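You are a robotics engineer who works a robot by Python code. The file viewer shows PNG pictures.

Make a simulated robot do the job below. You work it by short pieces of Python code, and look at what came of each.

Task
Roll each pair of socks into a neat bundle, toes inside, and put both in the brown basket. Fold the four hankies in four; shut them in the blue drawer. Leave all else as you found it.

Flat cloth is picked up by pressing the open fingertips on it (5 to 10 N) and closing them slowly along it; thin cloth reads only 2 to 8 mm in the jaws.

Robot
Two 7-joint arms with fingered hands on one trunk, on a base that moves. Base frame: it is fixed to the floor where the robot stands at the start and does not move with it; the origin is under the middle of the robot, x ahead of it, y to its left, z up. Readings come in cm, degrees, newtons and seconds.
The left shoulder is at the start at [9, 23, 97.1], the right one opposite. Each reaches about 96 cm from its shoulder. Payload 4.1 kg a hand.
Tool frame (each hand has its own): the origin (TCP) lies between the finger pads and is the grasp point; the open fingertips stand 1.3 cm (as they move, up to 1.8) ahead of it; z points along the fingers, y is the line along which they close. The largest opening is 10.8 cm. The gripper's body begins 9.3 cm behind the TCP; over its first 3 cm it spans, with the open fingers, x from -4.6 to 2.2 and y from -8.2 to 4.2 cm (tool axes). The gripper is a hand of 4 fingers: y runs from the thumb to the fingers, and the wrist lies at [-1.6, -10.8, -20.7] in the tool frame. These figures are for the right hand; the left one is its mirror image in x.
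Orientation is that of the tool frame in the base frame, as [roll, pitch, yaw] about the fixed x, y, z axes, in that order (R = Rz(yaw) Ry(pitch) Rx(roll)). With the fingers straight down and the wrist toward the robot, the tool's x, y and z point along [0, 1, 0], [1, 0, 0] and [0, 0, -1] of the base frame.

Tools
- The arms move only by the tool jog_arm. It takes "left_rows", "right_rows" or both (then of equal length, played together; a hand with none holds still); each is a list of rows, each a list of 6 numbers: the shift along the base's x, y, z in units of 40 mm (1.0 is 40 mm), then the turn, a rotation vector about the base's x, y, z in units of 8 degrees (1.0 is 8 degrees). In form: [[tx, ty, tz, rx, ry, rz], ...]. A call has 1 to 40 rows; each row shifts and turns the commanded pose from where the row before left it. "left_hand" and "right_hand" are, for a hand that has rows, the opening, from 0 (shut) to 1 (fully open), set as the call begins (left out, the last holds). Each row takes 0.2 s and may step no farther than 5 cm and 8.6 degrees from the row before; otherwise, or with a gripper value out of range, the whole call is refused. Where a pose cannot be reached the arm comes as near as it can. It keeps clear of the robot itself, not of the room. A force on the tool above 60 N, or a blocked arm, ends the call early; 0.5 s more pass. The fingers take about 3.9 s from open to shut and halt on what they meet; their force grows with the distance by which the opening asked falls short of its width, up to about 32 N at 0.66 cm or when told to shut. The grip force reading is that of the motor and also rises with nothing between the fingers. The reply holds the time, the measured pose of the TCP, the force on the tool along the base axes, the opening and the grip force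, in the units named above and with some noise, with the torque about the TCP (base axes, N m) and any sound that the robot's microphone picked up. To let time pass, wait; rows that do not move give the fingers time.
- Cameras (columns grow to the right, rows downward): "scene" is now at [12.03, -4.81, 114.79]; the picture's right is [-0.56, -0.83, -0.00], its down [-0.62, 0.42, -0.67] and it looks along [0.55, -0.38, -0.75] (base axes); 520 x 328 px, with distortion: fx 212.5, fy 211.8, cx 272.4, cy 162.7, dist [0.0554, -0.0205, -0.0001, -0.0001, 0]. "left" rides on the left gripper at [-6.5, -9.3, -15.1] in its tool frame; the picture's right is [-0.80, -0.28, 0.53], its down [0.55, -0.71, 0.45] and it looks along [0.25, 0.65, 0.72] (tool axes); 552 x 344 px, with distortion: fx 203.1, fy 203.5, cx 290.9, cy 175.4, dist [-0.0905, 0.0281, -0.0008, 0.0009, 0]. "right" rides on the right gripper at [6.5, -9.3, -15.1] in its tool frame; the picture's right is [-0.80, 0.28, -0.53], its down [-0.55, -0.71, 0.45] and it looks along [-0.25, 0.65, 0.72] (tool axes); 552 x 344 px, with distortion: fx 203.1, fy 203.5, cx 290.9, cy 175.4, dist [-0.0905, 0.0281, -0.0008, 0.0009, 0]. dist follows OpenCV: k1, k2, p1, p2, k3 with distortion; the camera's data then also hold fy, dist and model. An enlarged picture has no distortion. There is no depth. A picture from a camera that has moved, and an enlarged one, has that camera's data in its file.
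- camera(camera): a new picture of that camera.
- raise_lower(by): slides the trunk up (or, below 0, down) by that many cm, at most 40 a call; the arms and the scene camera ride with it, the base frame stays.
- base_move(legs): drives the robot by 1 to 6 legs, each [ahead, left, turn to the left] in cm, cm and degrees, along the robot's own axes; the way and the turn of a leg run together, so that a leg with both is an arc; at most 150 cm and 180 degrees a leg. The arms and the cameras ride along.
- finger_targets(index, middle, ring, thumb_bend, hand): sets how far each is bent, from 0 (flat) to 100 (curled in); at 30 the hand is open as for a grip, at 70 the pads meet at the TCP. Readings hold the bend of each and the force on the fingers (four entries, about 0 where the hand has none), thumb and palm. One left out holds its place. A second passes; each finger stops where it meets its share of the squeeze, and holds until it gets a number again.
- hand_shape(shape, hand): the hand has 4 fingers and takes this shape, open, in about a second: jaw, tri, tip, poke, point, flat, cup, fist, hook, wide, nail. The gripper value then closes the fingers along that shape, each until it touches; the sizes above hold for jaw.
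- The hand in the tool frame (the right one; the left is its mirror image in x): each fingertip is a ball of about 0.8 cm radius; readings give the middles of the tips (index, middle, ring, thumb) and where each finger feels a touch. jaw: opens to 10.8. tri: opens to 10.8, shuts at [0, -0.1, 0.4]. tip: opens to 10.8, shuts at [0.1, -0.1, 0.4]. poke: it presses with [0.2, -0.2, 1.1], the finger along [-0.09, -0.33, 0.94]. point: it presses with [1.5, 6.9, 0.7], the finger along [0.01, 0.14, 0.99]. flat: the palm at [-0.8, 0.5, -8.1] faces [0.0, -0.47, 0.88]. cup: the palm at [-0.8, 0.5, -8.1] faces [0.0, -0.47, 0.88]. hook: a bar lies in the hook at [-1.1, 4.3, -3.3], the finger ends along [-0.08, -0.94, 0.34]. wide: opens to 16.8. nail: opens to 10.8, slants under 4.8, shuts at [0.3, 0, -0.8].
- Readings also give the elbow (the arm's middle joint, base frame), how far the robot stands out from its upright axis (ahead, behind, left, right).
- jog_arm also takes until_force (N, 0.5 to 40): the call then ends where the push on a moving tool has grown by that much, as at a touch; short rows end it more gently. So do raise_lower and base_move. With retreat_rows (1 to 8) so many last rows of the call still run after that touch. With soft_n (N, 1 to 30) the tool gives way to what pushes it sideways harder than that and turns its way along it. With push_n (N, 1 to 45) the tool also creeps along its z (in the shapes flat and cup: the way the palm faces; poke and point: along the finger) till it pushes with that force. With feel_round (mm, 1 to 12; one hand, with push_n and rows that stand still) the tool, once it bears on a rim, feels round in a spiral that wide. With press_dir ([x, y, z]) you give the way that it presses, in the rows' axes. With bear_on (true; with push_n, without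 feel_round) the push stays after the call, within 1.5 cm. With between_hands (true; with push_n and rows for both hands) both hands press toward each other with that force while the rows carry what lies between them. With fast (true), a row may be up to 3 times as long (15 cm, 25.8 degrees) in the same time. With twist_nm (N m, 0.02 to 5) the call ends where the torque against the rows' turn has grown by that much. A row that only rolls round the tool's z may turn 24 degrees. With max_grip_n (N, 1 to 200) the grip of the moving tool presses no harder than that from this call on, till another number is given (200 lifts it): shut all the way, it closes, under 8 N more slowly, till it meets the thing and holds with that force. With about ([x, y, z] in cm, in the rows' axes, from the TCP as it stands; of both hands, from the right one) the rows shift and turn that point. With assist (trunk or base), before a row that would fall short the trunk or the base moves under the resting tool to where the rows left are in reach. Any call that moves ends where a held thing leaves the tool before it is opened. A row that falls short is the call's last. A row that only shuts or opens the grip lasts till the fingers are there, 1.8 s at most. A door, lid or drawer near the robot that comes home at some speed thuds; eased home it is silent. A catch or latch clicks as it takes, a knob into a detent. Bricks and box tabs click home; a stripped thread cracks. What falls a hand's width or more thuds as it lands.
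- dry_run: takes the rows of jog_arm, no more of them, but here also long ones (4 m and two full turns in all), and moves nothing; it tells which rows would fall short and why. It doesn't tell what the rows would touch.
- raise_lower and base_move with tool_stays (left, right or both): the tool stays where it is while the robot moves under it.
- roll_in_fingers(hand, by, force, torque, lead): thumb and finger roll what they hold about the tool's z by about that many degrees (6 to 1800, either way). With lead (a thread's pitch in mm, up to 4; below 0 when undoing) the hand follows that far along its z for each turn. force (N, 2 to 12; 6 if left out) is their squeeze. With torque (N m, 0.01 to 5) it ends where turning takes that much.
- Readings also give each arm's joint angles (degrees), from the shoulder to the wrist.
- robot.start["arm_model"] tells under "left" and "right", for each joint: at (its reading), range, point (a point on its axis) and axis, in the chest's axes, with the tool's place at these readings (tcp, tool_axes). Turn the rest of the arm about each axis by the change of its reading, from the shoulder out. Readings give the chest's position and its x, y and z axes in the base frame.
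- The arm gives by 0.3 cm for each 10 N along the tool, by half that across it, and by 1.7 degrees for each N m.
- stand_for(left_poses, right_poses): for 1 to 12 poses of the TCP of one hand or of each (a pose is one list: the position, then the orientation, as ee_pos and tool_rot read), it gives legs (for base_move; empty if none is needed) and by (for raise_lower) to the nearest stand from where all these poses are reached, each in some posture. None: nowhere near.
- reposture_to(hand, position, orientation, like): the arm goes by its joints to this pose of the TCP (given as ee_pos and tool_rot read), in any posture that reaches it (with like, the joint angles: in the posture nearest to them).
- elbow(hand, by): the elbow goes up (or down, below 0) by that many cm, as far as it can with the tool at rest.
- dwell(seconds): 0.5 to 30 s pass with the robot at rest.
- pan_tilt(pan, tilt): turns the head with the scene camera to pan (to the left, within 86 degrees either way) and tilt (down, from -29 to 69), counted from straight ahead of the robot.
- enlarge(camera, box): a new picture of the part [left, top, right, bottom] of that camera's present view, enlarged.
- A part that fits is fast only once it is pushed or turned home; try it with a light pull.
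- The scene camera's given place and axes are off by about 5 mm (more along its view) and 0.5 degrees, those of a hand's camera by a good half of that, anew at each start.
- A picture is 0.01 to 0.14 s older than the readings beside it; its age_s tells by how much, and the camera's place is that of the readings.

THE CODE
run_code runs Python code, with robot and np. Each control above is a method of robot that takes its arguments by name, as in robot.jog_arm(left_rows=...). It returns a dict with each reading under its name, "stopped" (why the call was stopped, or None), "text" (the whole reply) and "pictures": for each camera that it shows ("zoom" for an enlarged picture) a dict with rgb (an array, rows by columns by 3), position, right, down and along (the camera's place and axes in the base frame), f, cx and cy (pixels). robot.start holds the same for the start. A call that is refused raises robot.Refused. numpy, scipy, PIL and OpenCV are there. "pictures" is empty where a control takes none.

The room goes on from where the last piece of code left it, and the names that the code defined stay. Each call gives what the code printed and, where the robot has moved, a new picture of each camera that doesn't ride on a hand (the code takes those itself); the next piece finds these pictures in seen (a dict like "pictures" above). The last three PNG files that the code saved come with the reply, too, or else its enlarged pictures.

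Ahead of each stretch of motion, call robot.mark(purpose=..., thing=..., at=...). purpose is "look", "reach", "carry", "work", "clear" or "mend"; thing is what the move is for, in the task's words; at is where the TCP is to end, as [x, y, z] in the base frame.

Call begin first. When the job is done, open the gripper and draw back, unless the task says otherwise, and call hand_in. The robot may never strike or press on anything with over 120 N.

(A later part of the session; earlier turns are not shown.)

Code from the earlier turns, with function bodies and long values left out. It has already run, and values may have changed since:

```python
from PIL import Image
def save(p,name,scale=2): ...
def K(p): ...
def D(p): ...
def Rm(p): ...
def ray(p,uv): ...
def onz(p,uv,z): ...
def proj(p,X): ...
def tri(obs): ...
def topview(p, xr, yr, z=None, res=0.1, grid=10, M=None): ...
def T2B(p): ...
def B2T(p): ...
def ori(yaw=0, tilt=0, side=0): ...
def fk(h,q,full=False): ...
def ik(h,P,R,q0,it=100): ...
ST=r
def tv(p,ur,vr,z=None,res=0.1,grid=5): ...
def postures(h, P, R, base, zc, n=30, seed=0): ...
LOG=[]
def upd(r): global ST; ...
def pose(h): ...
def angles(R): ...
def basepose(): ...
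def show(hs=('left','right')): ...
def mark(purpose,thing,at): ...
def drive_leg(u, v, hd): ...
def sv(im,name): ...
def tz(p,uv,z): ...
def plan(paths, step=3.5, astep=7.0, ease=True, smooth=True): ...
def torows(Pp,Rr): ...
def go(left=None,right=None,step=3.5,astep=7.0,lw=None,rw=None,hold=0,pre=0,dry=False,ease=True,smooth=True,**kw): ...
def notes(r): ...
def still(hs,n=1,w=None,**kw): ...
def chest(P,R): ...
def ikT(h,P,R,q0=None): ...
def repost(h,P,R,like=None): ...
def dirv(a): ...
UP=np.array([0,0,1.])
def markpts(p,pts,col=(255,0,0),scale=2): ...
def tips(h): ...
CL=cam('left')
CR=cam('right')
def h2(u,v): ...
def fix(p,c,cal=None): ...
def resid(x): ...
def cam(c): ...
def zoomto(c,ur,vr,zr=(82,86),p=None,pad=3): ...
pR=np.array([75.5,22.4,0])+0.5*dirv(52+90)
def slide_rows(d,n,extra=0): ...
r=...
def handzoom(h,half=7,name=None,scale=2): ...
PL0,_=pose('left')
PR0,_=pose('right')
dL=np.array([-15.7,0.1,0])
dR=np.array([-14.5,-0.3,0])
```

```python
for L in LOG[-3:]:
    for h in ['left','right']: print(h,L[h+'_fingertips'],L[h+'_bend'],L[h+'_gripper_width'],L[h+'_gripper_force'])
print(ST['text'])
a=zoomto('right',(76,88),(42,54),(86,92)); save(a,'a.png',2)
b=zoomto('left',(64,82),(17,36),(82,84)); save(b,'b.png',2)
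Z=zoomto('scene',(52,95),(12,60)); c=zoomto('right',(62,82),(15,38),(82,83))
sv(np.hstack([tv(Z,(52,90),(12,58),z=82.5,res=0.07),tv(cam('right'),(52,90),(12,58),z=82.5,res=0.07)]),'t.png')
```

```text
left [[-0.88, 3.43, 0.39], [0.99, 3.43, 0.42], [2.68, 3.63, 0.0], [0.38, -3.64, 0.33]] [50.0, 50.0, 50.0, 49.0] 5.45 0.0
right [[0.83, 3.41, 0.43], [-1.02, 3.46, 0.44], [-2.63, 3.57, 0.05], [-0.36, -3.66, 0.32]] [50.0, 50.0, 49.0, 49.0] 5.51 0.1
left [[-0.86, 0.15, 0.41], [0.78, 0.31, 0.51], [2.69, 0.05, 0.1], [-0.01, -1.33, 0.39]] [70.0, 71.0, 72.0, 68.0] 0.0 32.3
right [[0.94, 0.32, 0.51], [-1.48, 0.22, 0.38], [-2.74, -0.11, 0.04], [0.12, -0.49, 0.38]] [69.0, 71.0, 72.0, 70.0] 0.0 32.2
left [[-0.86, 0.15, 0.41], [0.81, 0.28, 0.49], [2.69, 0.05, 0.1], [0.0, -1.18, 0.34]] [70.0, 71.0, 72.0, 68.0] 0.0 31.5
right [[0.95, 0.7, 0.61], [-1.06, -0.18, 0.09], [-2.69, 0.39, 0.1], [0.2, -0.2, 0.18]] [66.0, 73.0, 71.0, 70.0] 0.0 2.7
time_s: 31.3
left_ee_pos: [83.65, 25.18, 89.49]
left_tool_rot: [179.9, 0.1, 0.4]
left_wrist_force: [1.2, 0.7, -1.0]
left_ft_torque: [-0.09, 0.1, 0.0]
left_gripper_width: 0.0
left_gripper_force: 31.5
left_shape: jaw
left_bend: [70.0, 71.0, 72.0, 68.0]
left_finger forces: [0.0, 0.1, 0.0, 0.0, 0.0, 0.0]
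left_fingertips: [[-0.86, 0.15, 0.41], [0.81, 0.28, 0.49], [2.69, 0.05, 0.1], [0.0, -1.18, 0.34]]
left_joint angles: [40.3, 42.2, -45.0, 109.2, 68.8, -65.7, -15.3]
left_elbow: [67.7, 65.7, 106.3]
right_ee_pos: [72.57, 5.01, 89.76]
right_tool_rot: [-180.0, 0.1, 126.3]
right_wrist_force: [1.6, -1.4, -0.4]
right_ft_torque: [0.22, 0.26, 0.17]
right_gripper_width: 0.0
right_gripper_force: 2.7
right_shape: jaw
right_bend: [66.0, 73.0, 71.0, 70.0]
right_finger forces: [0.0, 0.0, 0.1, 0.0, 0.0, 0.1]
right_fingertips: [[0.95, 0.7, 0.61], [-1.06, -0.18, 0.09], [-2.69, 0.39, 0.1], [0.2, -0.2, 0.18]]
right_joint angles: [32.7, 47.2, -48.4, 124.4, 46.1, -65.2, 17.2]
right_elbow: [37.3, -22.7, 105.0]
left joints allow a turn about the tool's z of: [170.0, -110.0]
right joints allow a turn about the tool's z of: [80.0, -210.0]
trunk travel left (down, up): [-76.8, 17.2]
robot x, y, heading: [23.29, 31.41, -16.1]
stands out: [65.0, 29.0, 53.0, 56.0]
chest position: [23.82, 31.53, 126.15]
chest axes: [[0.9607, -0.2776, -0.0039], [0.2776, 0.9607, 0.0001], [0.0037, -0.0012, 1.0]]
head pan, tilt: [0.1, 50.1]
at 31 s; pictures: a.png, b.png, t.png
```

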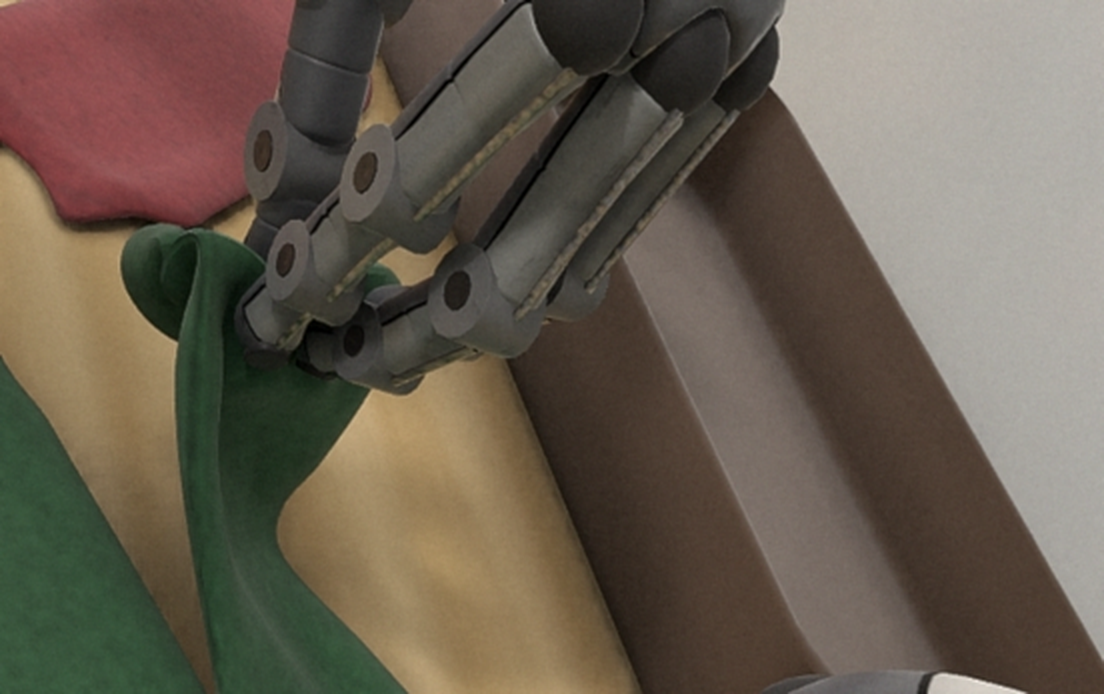

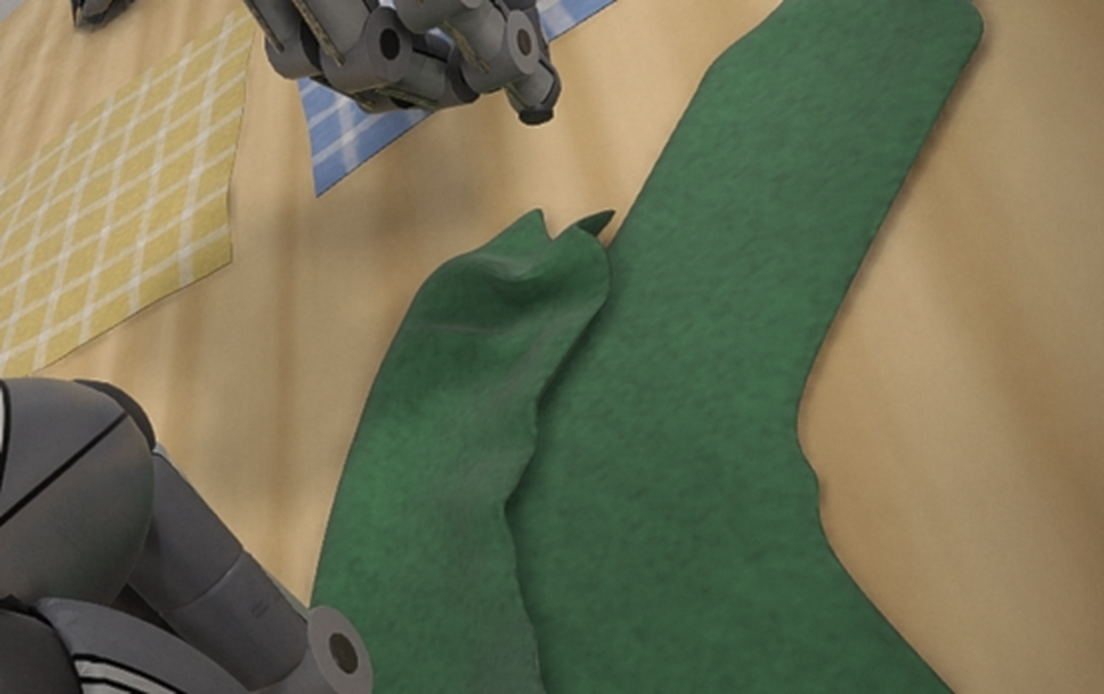

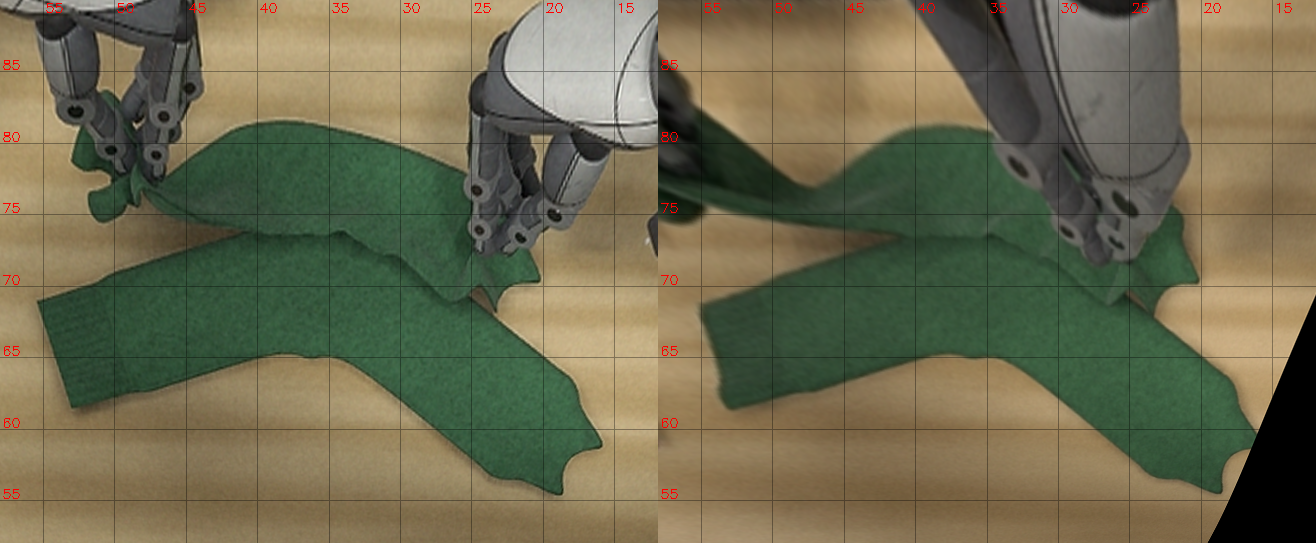

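```python
pR=np.array([73.6,26.4,0])+0.4*dirv(55+90)
mark('mend','far green sock, toe',pR+83.4*UP)
PL,_=pose('left')
go(right=[(pR+87*UP,ori(55)),(pR+84.0*UP,ori(55))],left=[(PL+[0,-1.2,-0.5],ori(-74)),(PL+[0,-2.2,-1],ori(-74))],rw=5.0,step=1.0)
still(['right'],7,push_n=7)
show(['right'])
still(['right'],12,w=0,push_n=7,max_grip_n=12)
show(['right']); print(ST['right_fingertips'])
handzoom('right'); a=zoomto('left',(66,80),(19,33),(82,86)); save(a,'a.png',2)
```

```text
>> left joints allow a turn about the tool's z of: [180.0, -130.0]
  >> right joints allow a turn about the tool's z of: [120.0, -190.0]
  >> left_mean force: [-0.52, 1.25, -0.73]
  >> right_mean force: [0.94, -0.49, 4.55]
  >> right joints allow a turn about the tool's z of: [120.0, -190.0]
right pos [73.34 26.72 83.43] ypr [55.  -0.3  0.2] F [ 0.2 -0.   7.8] w 4.89 gf 0.0 ff [0.1, 0.0, 0.0, 0.0, 0.0, 0.1] q [ 35.  40. -52. 108.  48. -57.   7.] elb [ 44.  -8. 103.]
t 36.0 base [13.99 36.52 -0.5 ] chest z 126.15
  >> left_mean force: [-0.96, 0.48, -0.85]
  >> right_mean force: [1.09, 0.22, 7.08]
  >> right joints allow a turn about the tool's z of: [120.0, -190.0]
right pos [73.32 26.69 83.49] ypr [55.  -0.1  0.3] F [1.1 0.5 7.2] w 0.0 gf 11.9 ff [0.0, 0.1, 0.0, 0.0, 0.0, 0.1] q [ 35.  40. -52. 109.  48. -58.   7.] elb [ 44.  -8. 103.]
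t 41.2 base [13.99 36.52 -0.5 ] chest z 126.15
[[0.8, 0.38, 0.45], [-0.95, 0.43, 0.44], [-2.72, 0.17, 0.01], [0.0, -1.26, 0.38]]
at 41 s; pictures: scene, r.png, a.png
```

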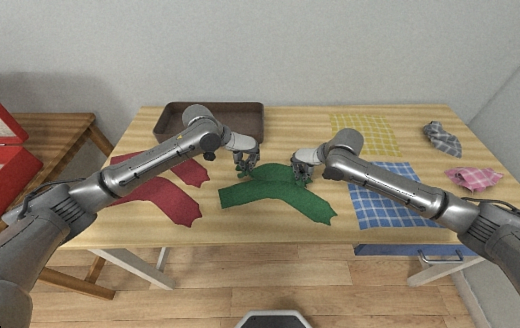

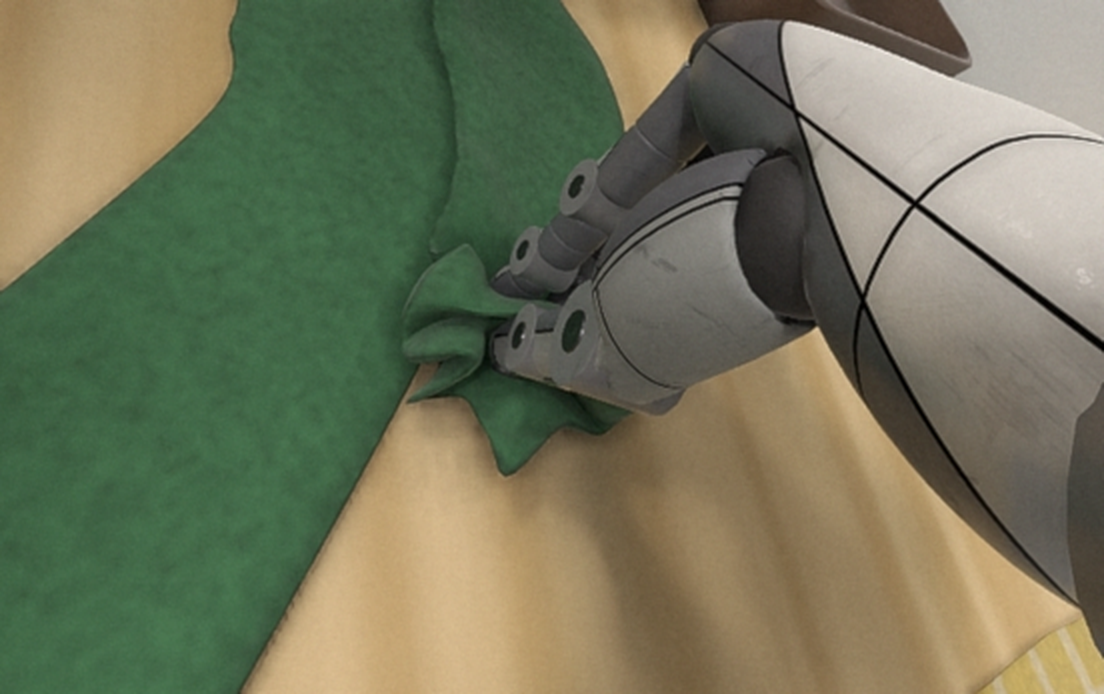

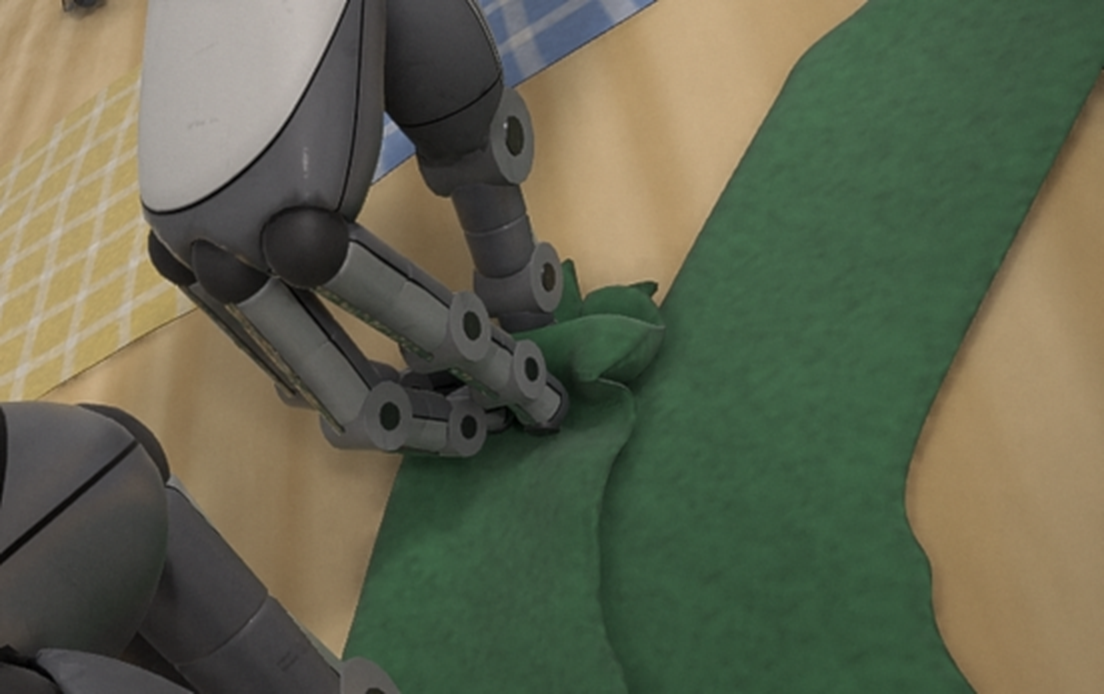

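```python
PL,_=pose('left'); PR,_=pose('right')
tR=np.array([62.9,25.2,0]); tL=np.array([66.7,46.6,0])
mark('carry','far green sock onto the near one',tR+84*UP)
go(left=[((74.2,45.3,90.5),ori(-74)),((70,46.3,89.5),ori(-74)),(tL+[0.6,0,86.5],ori(-74))],right=[((72.5,26.3,89.5),ori(54)),((67,25.5,89.5),ori(52)),(tR+[0.6,0,86.5],ori(52))],step=1.3)
show()
def look(ur=(52,90),vr=(12,58),z=82.5,cams=('left','right'),res=0.06):
    global Z,CL,CR
    Z=zoomto('scene',ur,vr,(82,87)); CL=cam('left'); CR=cam('right')
    a=np.array(Image.fromarray(Z['rgb']).resize((1040,int(Z['rgb'].shape[0]*1040/Z['rgb'].shape[1])),Image.LANCZOS)); sv(a,'z.png')
    sv(np.vstack([np.array(Image.fromarray(p['rgb']).resize((828,516),Image.LANCZOS)) for p in (CL,CR)]),'h.png')
    sv(tv(Z,ur,vr,z=z,res=res),'t.png')
look()
```

```text
>> left joints allow a turn about the tool's z of: [200.0, -120.0]
  >> right joints allow a turn about the tool's z of: [100.0, -270.0]
left pos [67.28 46.54 86.52] ypr [-74.   -0.1  -0.2] F [ 0.1 -0.8 -0.1] w 0.0 gf 32.1 ff [0.0, 0.0, 0.1, 0.1, 0.0, 0.0] q [ 32.  44. -47. 119.  61. -64. -10.] elb [ 43.  83. 104.]
right pos [63.48 25.2  86.29] ypr [52.5 -0.1  0. ] F [1.5 2.2 2.1] w 0.0 gf 12.2 ff [0.0, 0.0, 0.1, 0.0, 0.0, 0.0] q [ 26.  46. -51. 129.  38. -64.  19.] elb [ 38. -12. 102.]
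t 44.5 base [13.99 36.52 -0.5 ] chest z 126.15
at 45 s; pictures: scene, z.png, h.png, t.png
```

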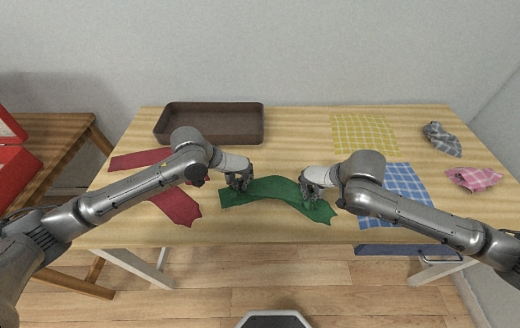

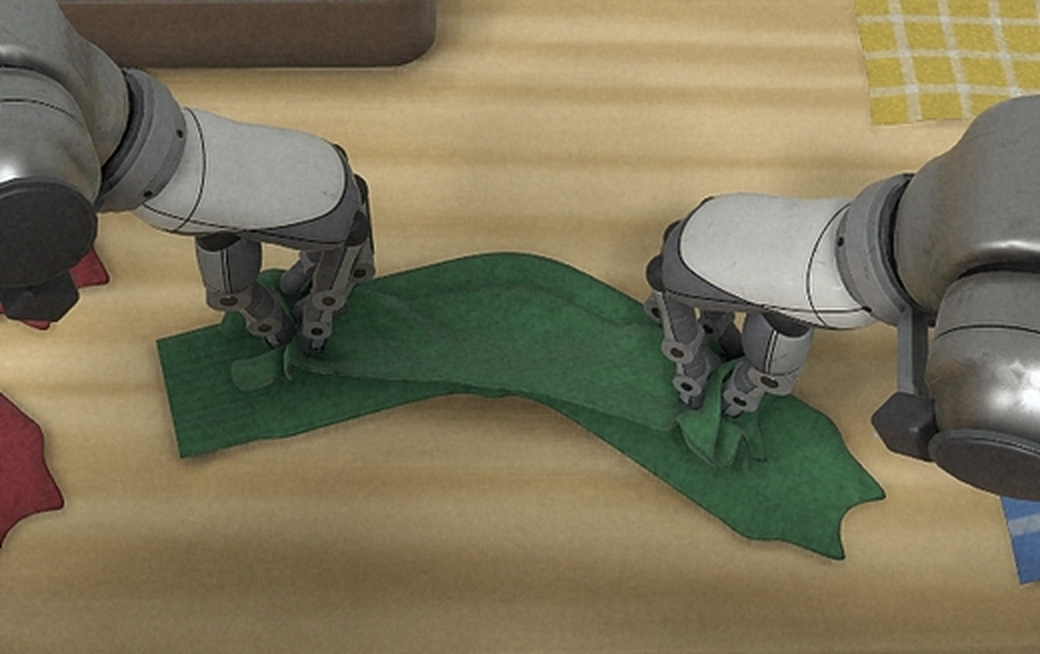

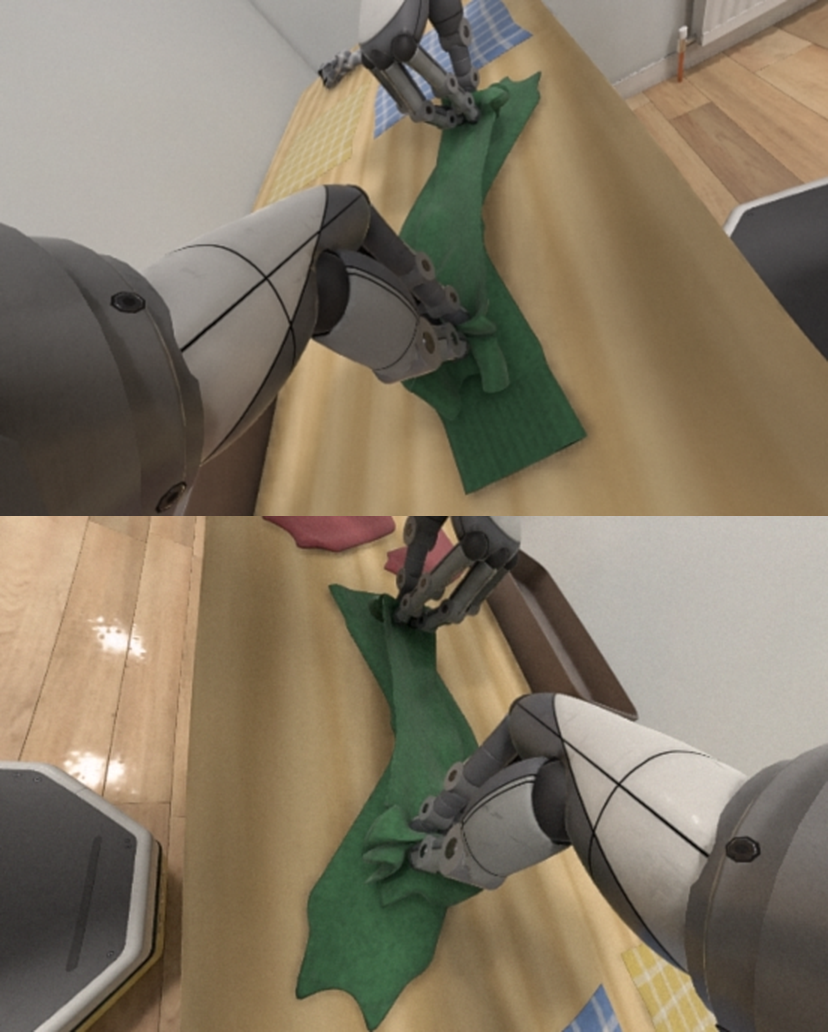

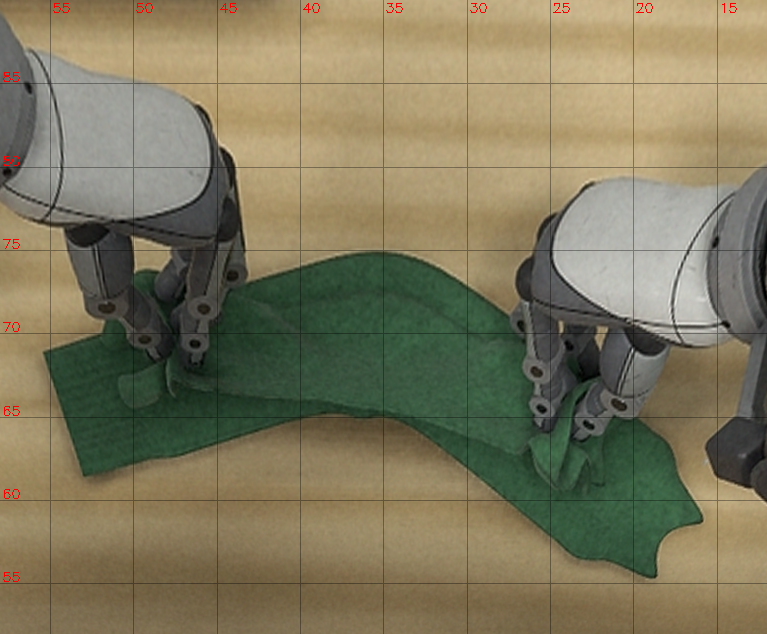

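```python
tR=np.array([63.8,25.7,0]); tL=np.array([67.4,46.2,0])
go(left=[(tL+84.0*UP,ori(-74))],right=[(tR+84.0*UP,ori(52))],step=0.8)
still(['left','right'],5,push_n=4)
show()
mark('clear','green socks',tR-2.3*dirv(52)+83.7*UP)
r=upd(robot.jog_arm(left_rows=slide_rows(-2.4*dirv(-74),9,2),right_rows=slide_rows(-2.4*dirv(52),9,2),left_hand=5.2/10.8,right_hand=5.2/10.8,push_n=4)); notes(r)
show()
look()
```

```text
>> left joints allow a turn about the tool's z of: [200.0, -130.0]
  >> right joints allow a turn about the tool's z of: [110.0, -270.0]
  >> left_mean force: [-1.46, -1.36, 2.24]
  >> right_mean force: [2.18, -0.18, 2.2]
  >> left joints allow a turn about the tool's z of: [200.0, -130.0]
  >> right joints allow a turn about the tool's z of: [110.0, -270.0]
left pos [67.45 46.22 83.81] ypr [-74.    0.3   0.4] F [-1.4 -1.2  2.1] w 0.0 gf 32.1 ff [0.0, 0.0, 0.0, 0.0, 0.0, 0.0] q [ 31.  42. -49. 116.  58. -62. -12.] elb [ 43.  83. 103.]
right pos [63.73 25.75 83.8 ] ypr [52.  -0.1  0.1] F [2.1 0.4 2.9] w 0.0 gf 12.3 ff [0.1, 0.0, 0.0, 0.0, 0.1, 0.1] q [ 24.  44. -53. 125.  35. -62.  18.] elb [ 38. -11. 101.]
t 48.0 base [13.99 36.52 -0.5 ] chest z 126.15
  >> left_mean force: [-1.96, -3.65, 3.8]
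  >> right_mean force: [3.23, 0.01, 3.19]
  >> left joints allow a turn about the tool's z of: [200.0, -130.0]
  >> right joints allow a turn about the tool's z of: [110.0, -270.0]
left pos [66.86 48.5  83.47] ypr [-74.   -0.2   0.4] F [-1.2 -4.   4.6] w 5.21 gf 0.1 ff [0.1, 0.0, 0.1, 0.1, 0.1, 0.0] q [ 29.  45. -48. 117.  60. -60. -14.] elb [ 41.  84. 103.]
right pos [62.36 23.8  83.63] ypr [52.  -0.2  0.1] F [3.2 1.  3.3] w 3.92 gf 1.9 ff [0.0, 0.0, 0.1, 0.0, 0.1, 0.0] q [ 22.  47. -52. 128.  35. -61.  18.] elb [ 36. -13. 102.]
t 50.5 base [13.99 36.52 -0.5 ] chest z 126.15
at 52 s; pictures: scene, z.png, h.png, t.png
```

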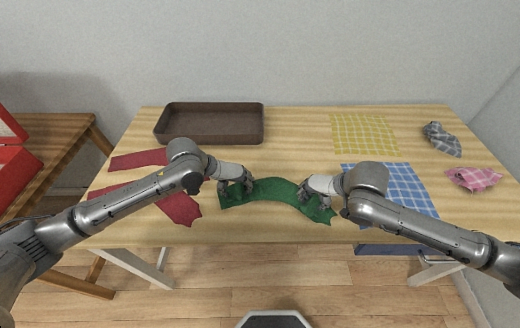

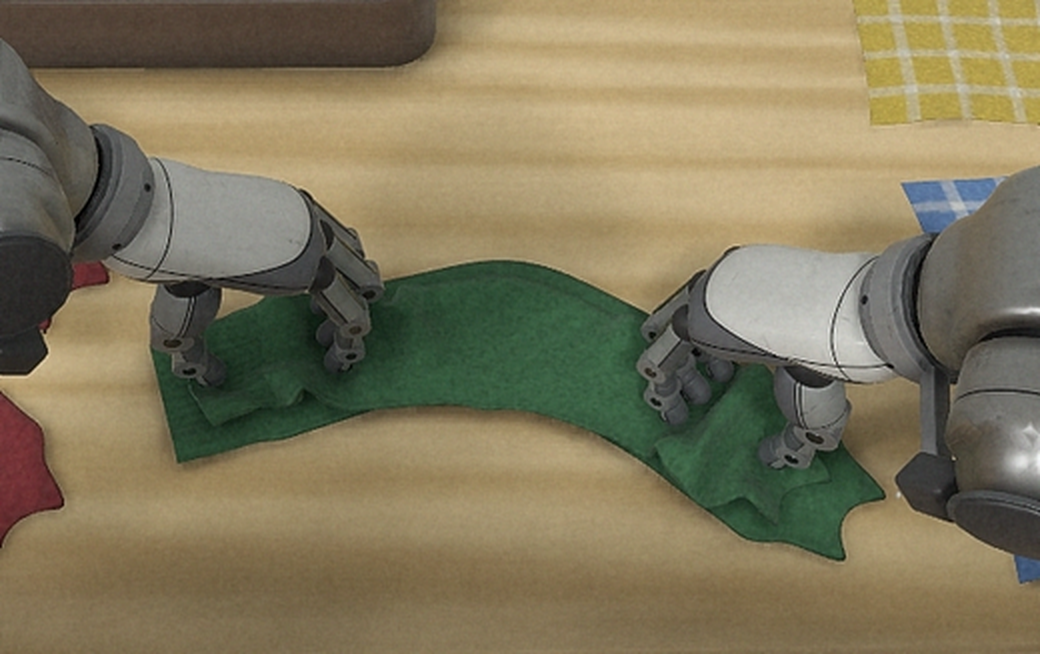

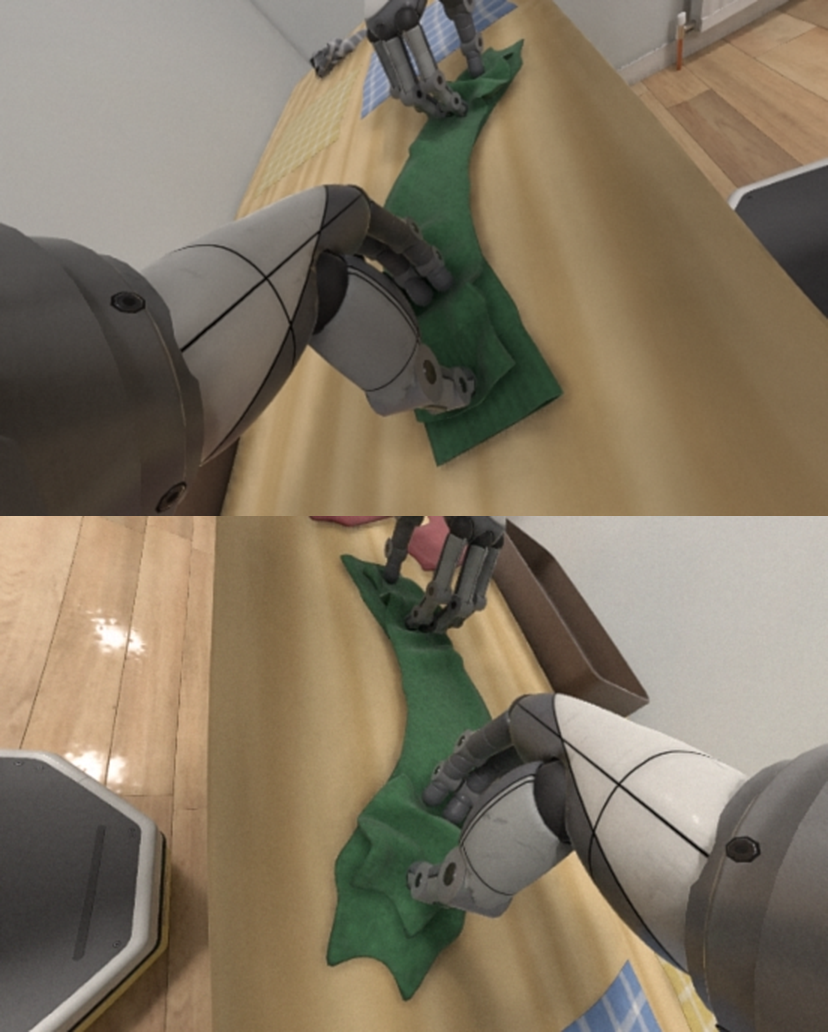

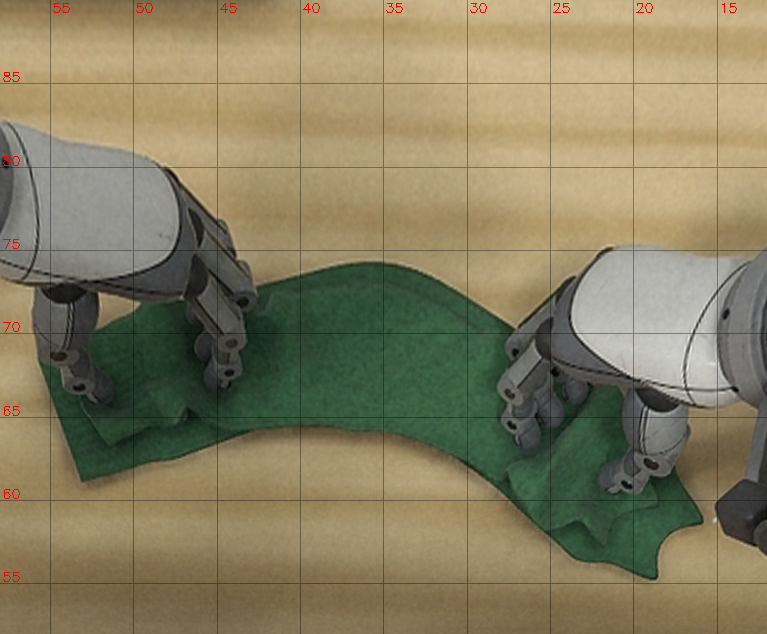

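```python
upd(robot.camera(camera='scene')) if False else None
PL,_=pose('left'); PR,_=pose('right')
pR=np.array([59.2,19.8,0])+0.4*dirv(142)
mark('reach','toes of the green socks',pR+83.5*UP)
go(left=[(PL+3*UP,ori(-74)),(PL+[-2,2,9],ori(-74))],right=[(PR+2.5*UP,ori(52)),(pR+87.5*UP,ori(52,-3))],step=2.0,rw=5.2)
show()
look(ur=(50,80),vr=(10,58),res=0.05)
```

```text
  >> left joints allow a turn about the tool's z of: [200.0, -90.0]
  >> right joints allow a turn about the tool's z of: [110.0, -270.0]
left pos [64.82 50.61 92.28] ypr [-74.    0.2  -0.2] F [-0.  -0.9 -2. ] w 5.18 gf 0.1 ff [0.0, 0.0, 0.0, 0.0, 0.0, 0.0] q [ 32.  53. -42. 128.  68. -66.  -7.] elb [ 42.  88. 108.]
right pos [58.85 20.07 87.46] ypr [51.9 -2.7  0.1] F [2.9 0.3 2.1] w 5.21 gf 0.1 ff [0.0, 0.1, 0.0, 0.0, 0.1, 0.1] q [ 16.  56. -47. 137.  37. -58.  18.] elb [ 32. -17. 105.]
t 53.5 base [13.99 36.52 -0.5 ] chest z 126.15
at 54 s; pictures: scene, z.png, h.png, t.png
```

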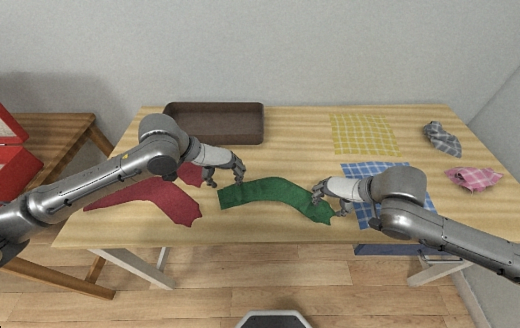

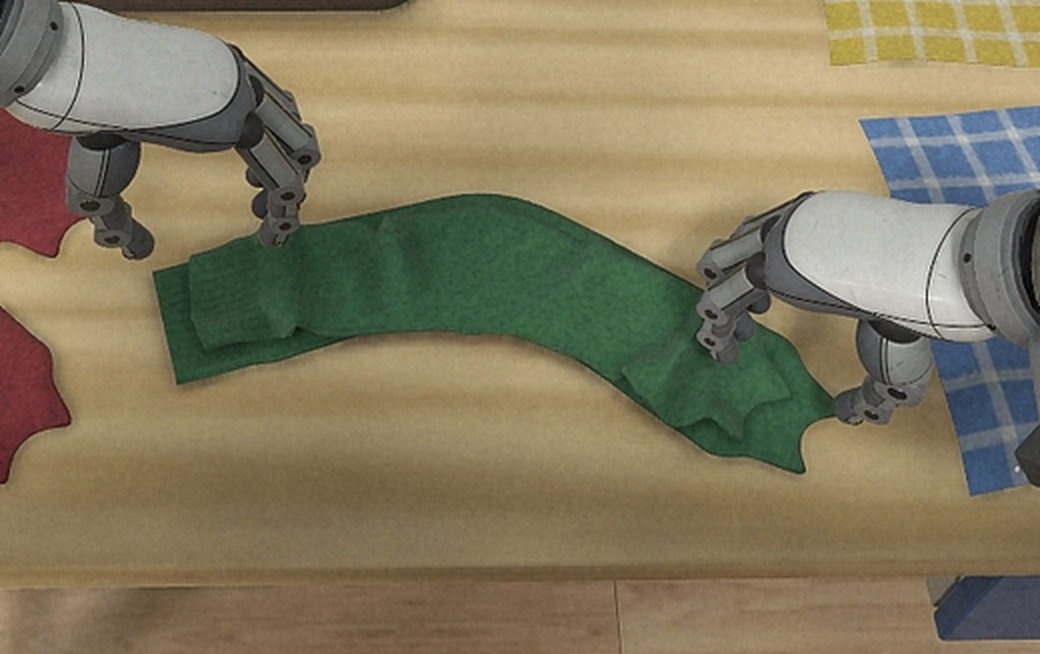

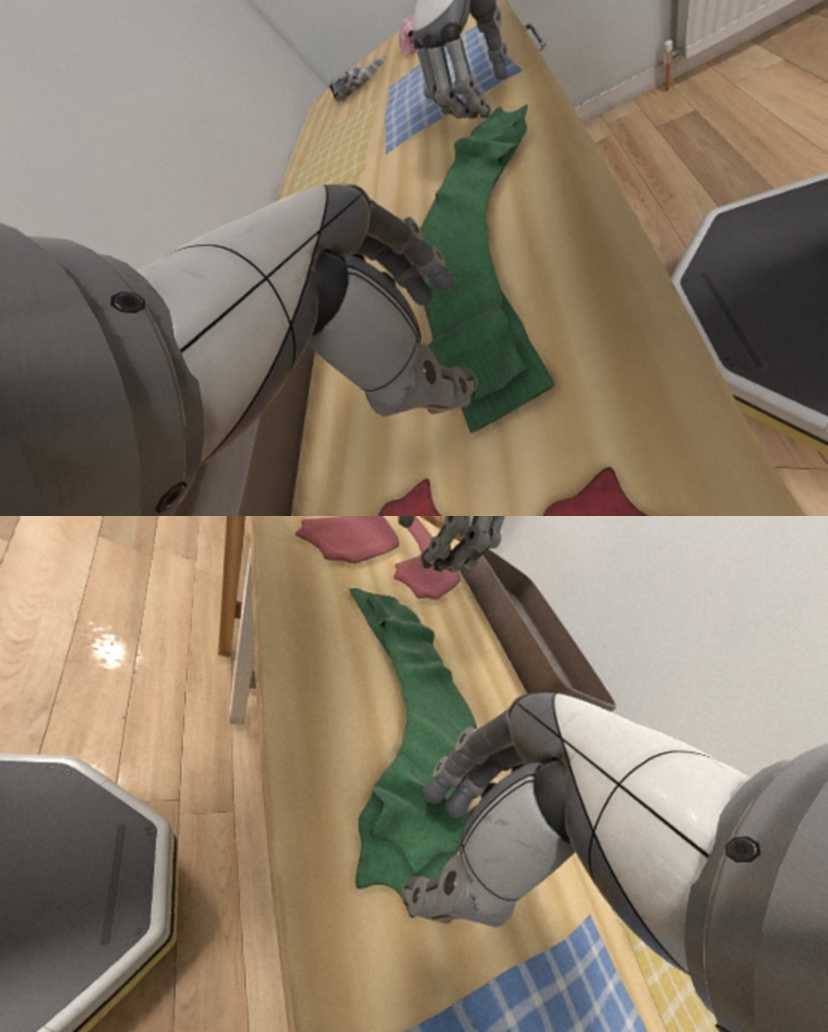

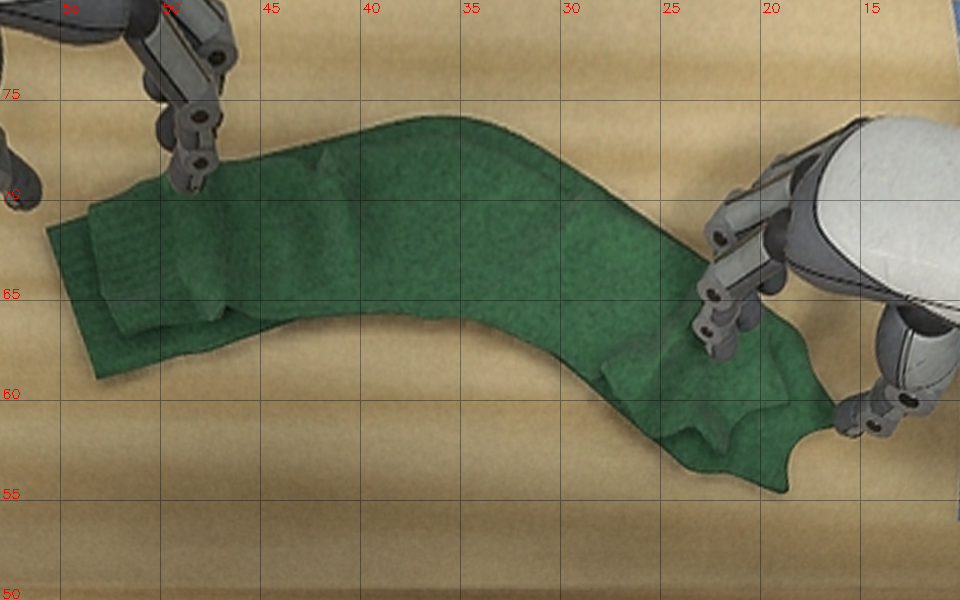

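```python
go(right=[(pR+83.9*UP,ori(52,-3))],step=1.5)
still(['right'],6,push_n=7)
show(['right']); print(tips('right'))
still(['right'],8,w=0,push_n=7,max_grip_n=12)
show(['right']); print(ST['right_fingertips'])
def look3(c,half=8,zr=(82,87),cams=('scene','left','right'),name='m.png'):
    ims=[]
    for k in cams:
        try:
            z=zoomto(k,(c[0]-half,c[0]+half),(c[1]-half,c[1]+half),zr); globals()['Z'+k[0].upper()]=z
            im=Image.fromarray(z['rgb']); im=im.resize((int(im.width*1.6),int(im.height*1.6)),Image.LANCZOS); im.save(k[0]+'.png')
        except Exception as e: print(k,'no view',e)
look3((60,21))
```

```text
>> right joints allow a turn about the tool's z of: [120.0, -270.0]
  >> left_mean force: [-0.48, -0.65, -2.09]
  >> right_mean force: [0.43, -0.84, 4.5]
  >> right_touch: [-, -, -, [0.11, -3.83, 1.24]]
  >> right joints allow a turn about the tool's z of: [120.0, -270.0]
right pos [58.9  20.13 83.46] ypr [51.9 -2.8 -0.3] F [-0.1 -0.9  7.9] w 5.13 gf 0.0 ff [0.1, 0.0, 0.0, 0.1, 5.1, 0.0] q [ 14.  54. -49. 132.  33. -54.  16.] elb [ 31. -16. 103.]
t 56.0 base [13.99 36.52 -0.5 ] chest z 126.15
[[60.2  23.3  83.18]
 [61.79 22.15 83.32]
 [63.15 21.15 83.53]
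 [57.03 17.34 83.01]]
  >> left_mean force: [-0.69, -0.23, -2.15]
  >> right_mean force: [1.41, -1.4, 6.77]
  >> right joints allow a turn about the tool's z of: [120.0, -270.0]
right pos [58.92 20.16 83.55] ypr [52.1 -3.1 -0.3] F [ 1.7 -1.   6.8] w 0.0 gf 12.0 ff [0.1, 0.1, 0.0, 0.1, 0.0, 0.1] q [ 14.  54. -49. 133.  33. -54.  16.] elb [ 31. -16. 103.]
t 60.5 base [13.99 36.52 -0.5 ] chest z 126.15
[[0.91, 0.4, 0.49], [-1.06, 0.53, 0.37], [-2.63, 0.01, 0.1], [0.05, -1.06, 0.45]]
at 61 s; pictures: scene, s.png, l.png, r.png
```

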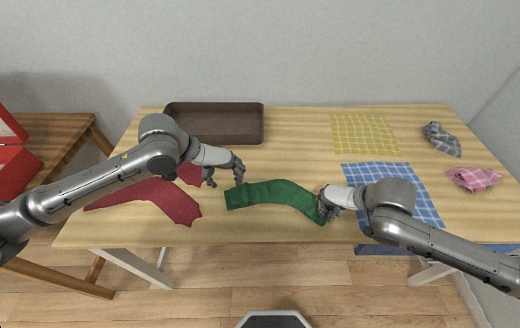

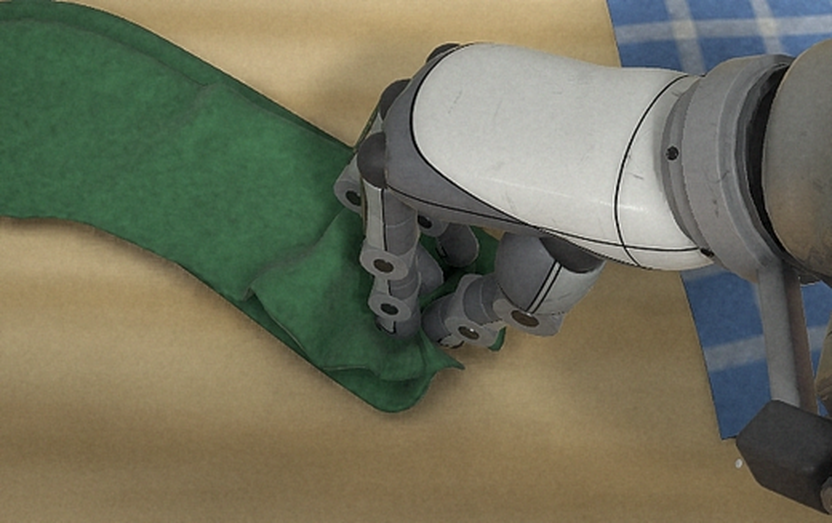

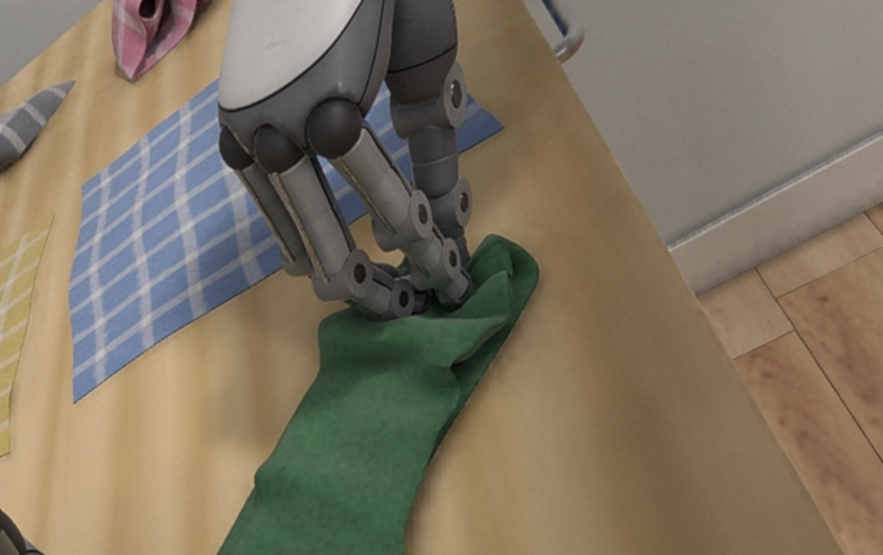

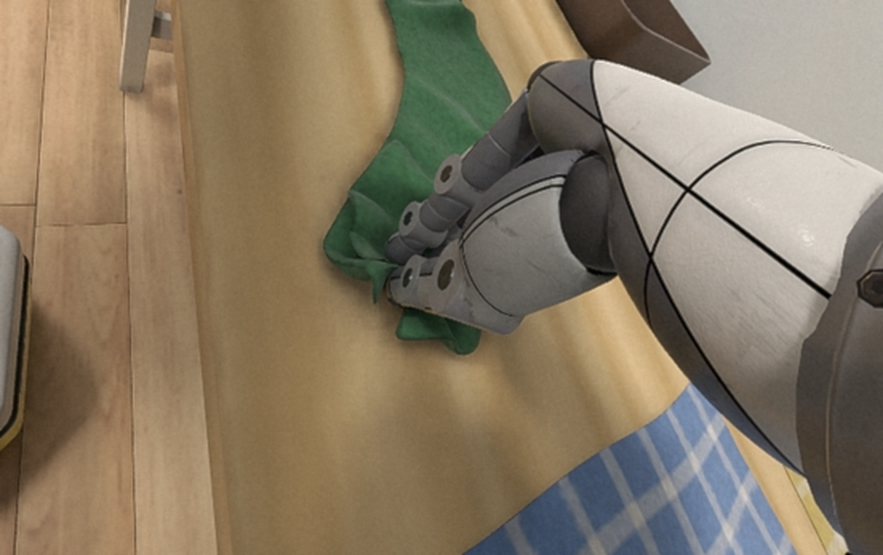

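```python
ZT=82.15
P,_=pose('right'); d=dirv(52); P0r=P.copy(); P0r[2]=0
wp=[(P0r+0.8*d+86.3*UP,ori(52,10)),(P0r+3.5*d+87.3*UP,ori(52,28)),(P0r+6.0*d+85.6*UP,ori(52,42))]
r=go(right=wp,step=1.2,astep=6,dry=True)
if 'every row' in r['text']:
    mark('work','green socks: roll',wp[-1][0])
    go(right=wp,step=1.2,astep=6)
    show(['right'])
    look3((61,23))
```

```text
10 rows; every row is in reach
right fingertips at the last pose, as now bent (base frame): [[66.4, 7.8, 84.6], [67.7, 6.3, 84.6], [68.5, 4.9, 85.2], [66.1, 6.6, 85.6]]
  >> right joints allow a turn about the tool's z of: [90.0, -130.0]
right pos [62.53 24.88 85.29] ypr [51.7 42.1  0. ] F [ 4.1 -2.5  0.5] w 0.0 gf 12.3 ff [0.1, 0.0, 0.0, 0.0, 0.0, 0.0] q [  48.   34.  -63.  111.   60. -101.   27.] elb [ 51.  -2. 106.]
t 63.2 base [13.99 36.52 -0.5 ] chest z 126.15
at 63 s; pictures: scene, s.png, l.png, r.png
```

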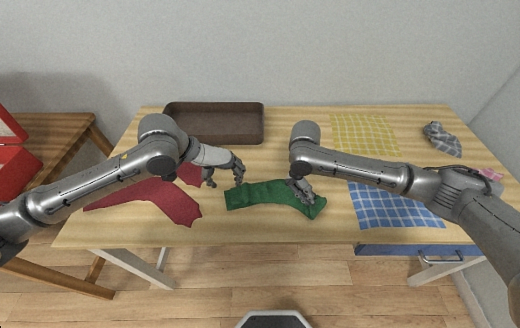

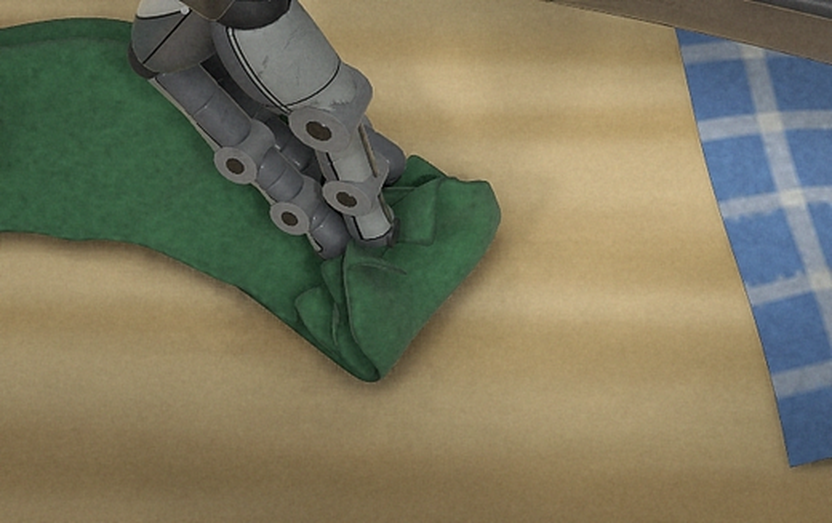

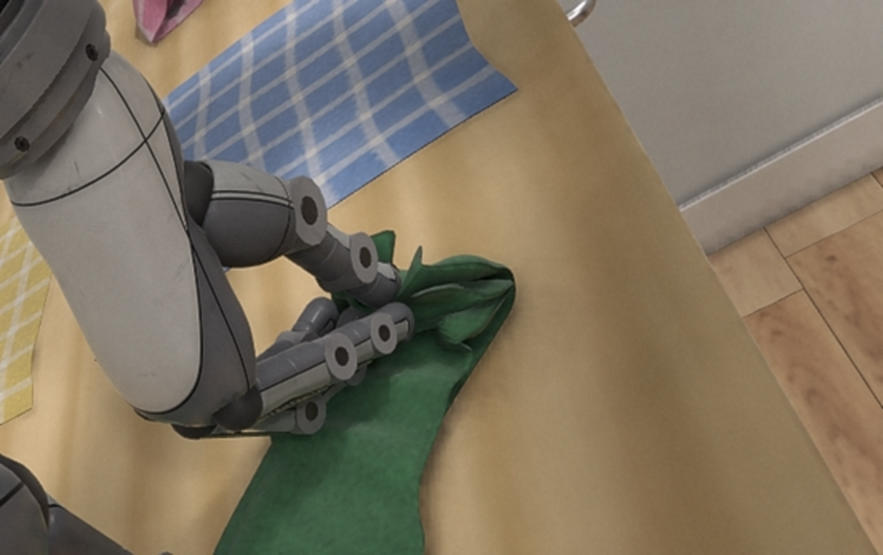

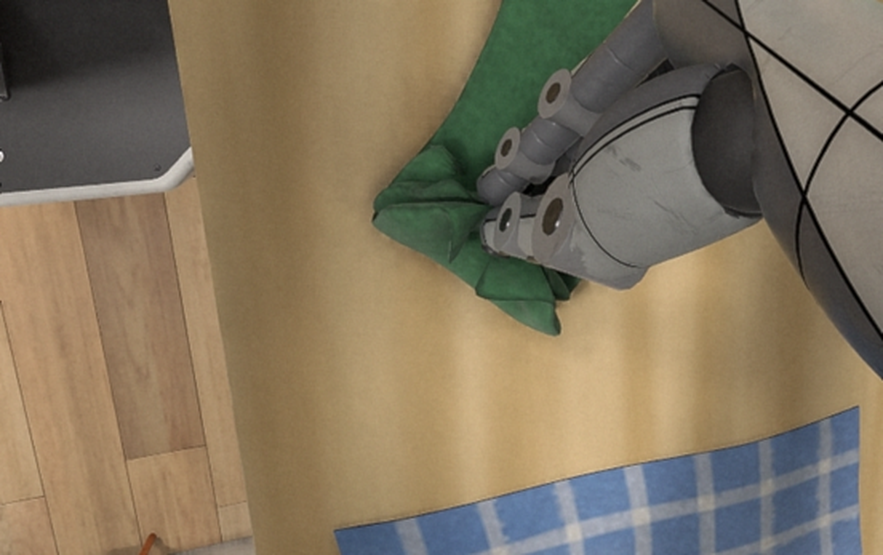

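```python
P,_=pose('right'); Pz=P.copy(); Pz[2]=0
go(right=[(Pz+0.5*d+84.5*UP,ori(52,42))],step=0.6)
go(right=[(Pz+0.2*d+85.0*UP,ori(52,42)),(Pz+2.5*d+86.5*UP,ori(52,40))],step=0.5,rw=2.2,pre=2)
show(['right'])
go(right=[(Pz+2.0*d+89.5*UP,ori(52,20)),(Pz-3.5*d+89.5*UP,ori(52,-20))],step=2.5,rw=4.5)
show(['right'])
look3((61,23))
sv(tv(ZS,(52,72),(12,34),z=83,res=0.03,grid=2),'s.png')
```

```text
>> right joints allow a turn about the tool's z of: [80.0, -120.0]
  >> right joints allow a turn about the tool's z of: [80.0, -120.0]
right pos [64.04 26.76 86.43] ypr [51.5 39.9 -0.3] F [ 3.  -2.8  2.2] w 2.19 gf 0.0 ff [0.1, 0.0, 0.0, 0.1, 0.0, 0.0] q [  50.   32.  -62.  110.   60. -100.   27.] elb [ 52.  -1. 107.]
t 68.0 base [13.99 36.52 -0.5 ] chest z 126.15
  >> right joints allow a turn about the tool's z of: [110.0, -270.0]
right pos [60.45 22.17 89.57] ypr [ 52.2 -20.   -0.1] F [1.5 0.6 1.7] w 4.43 gf 0.1 ff [0.0, 0.1, 0.1, 0.1, 0.0, 0.0] q [  7.  54. -41. 136.  33. -40.  13.] elb [ 27. -17. 103.]
t 71.1 base [13.99 36.52 -0.5 ] chest z 126.15
at 71 s; pictures: scene, l.png, r.png, s.png
```

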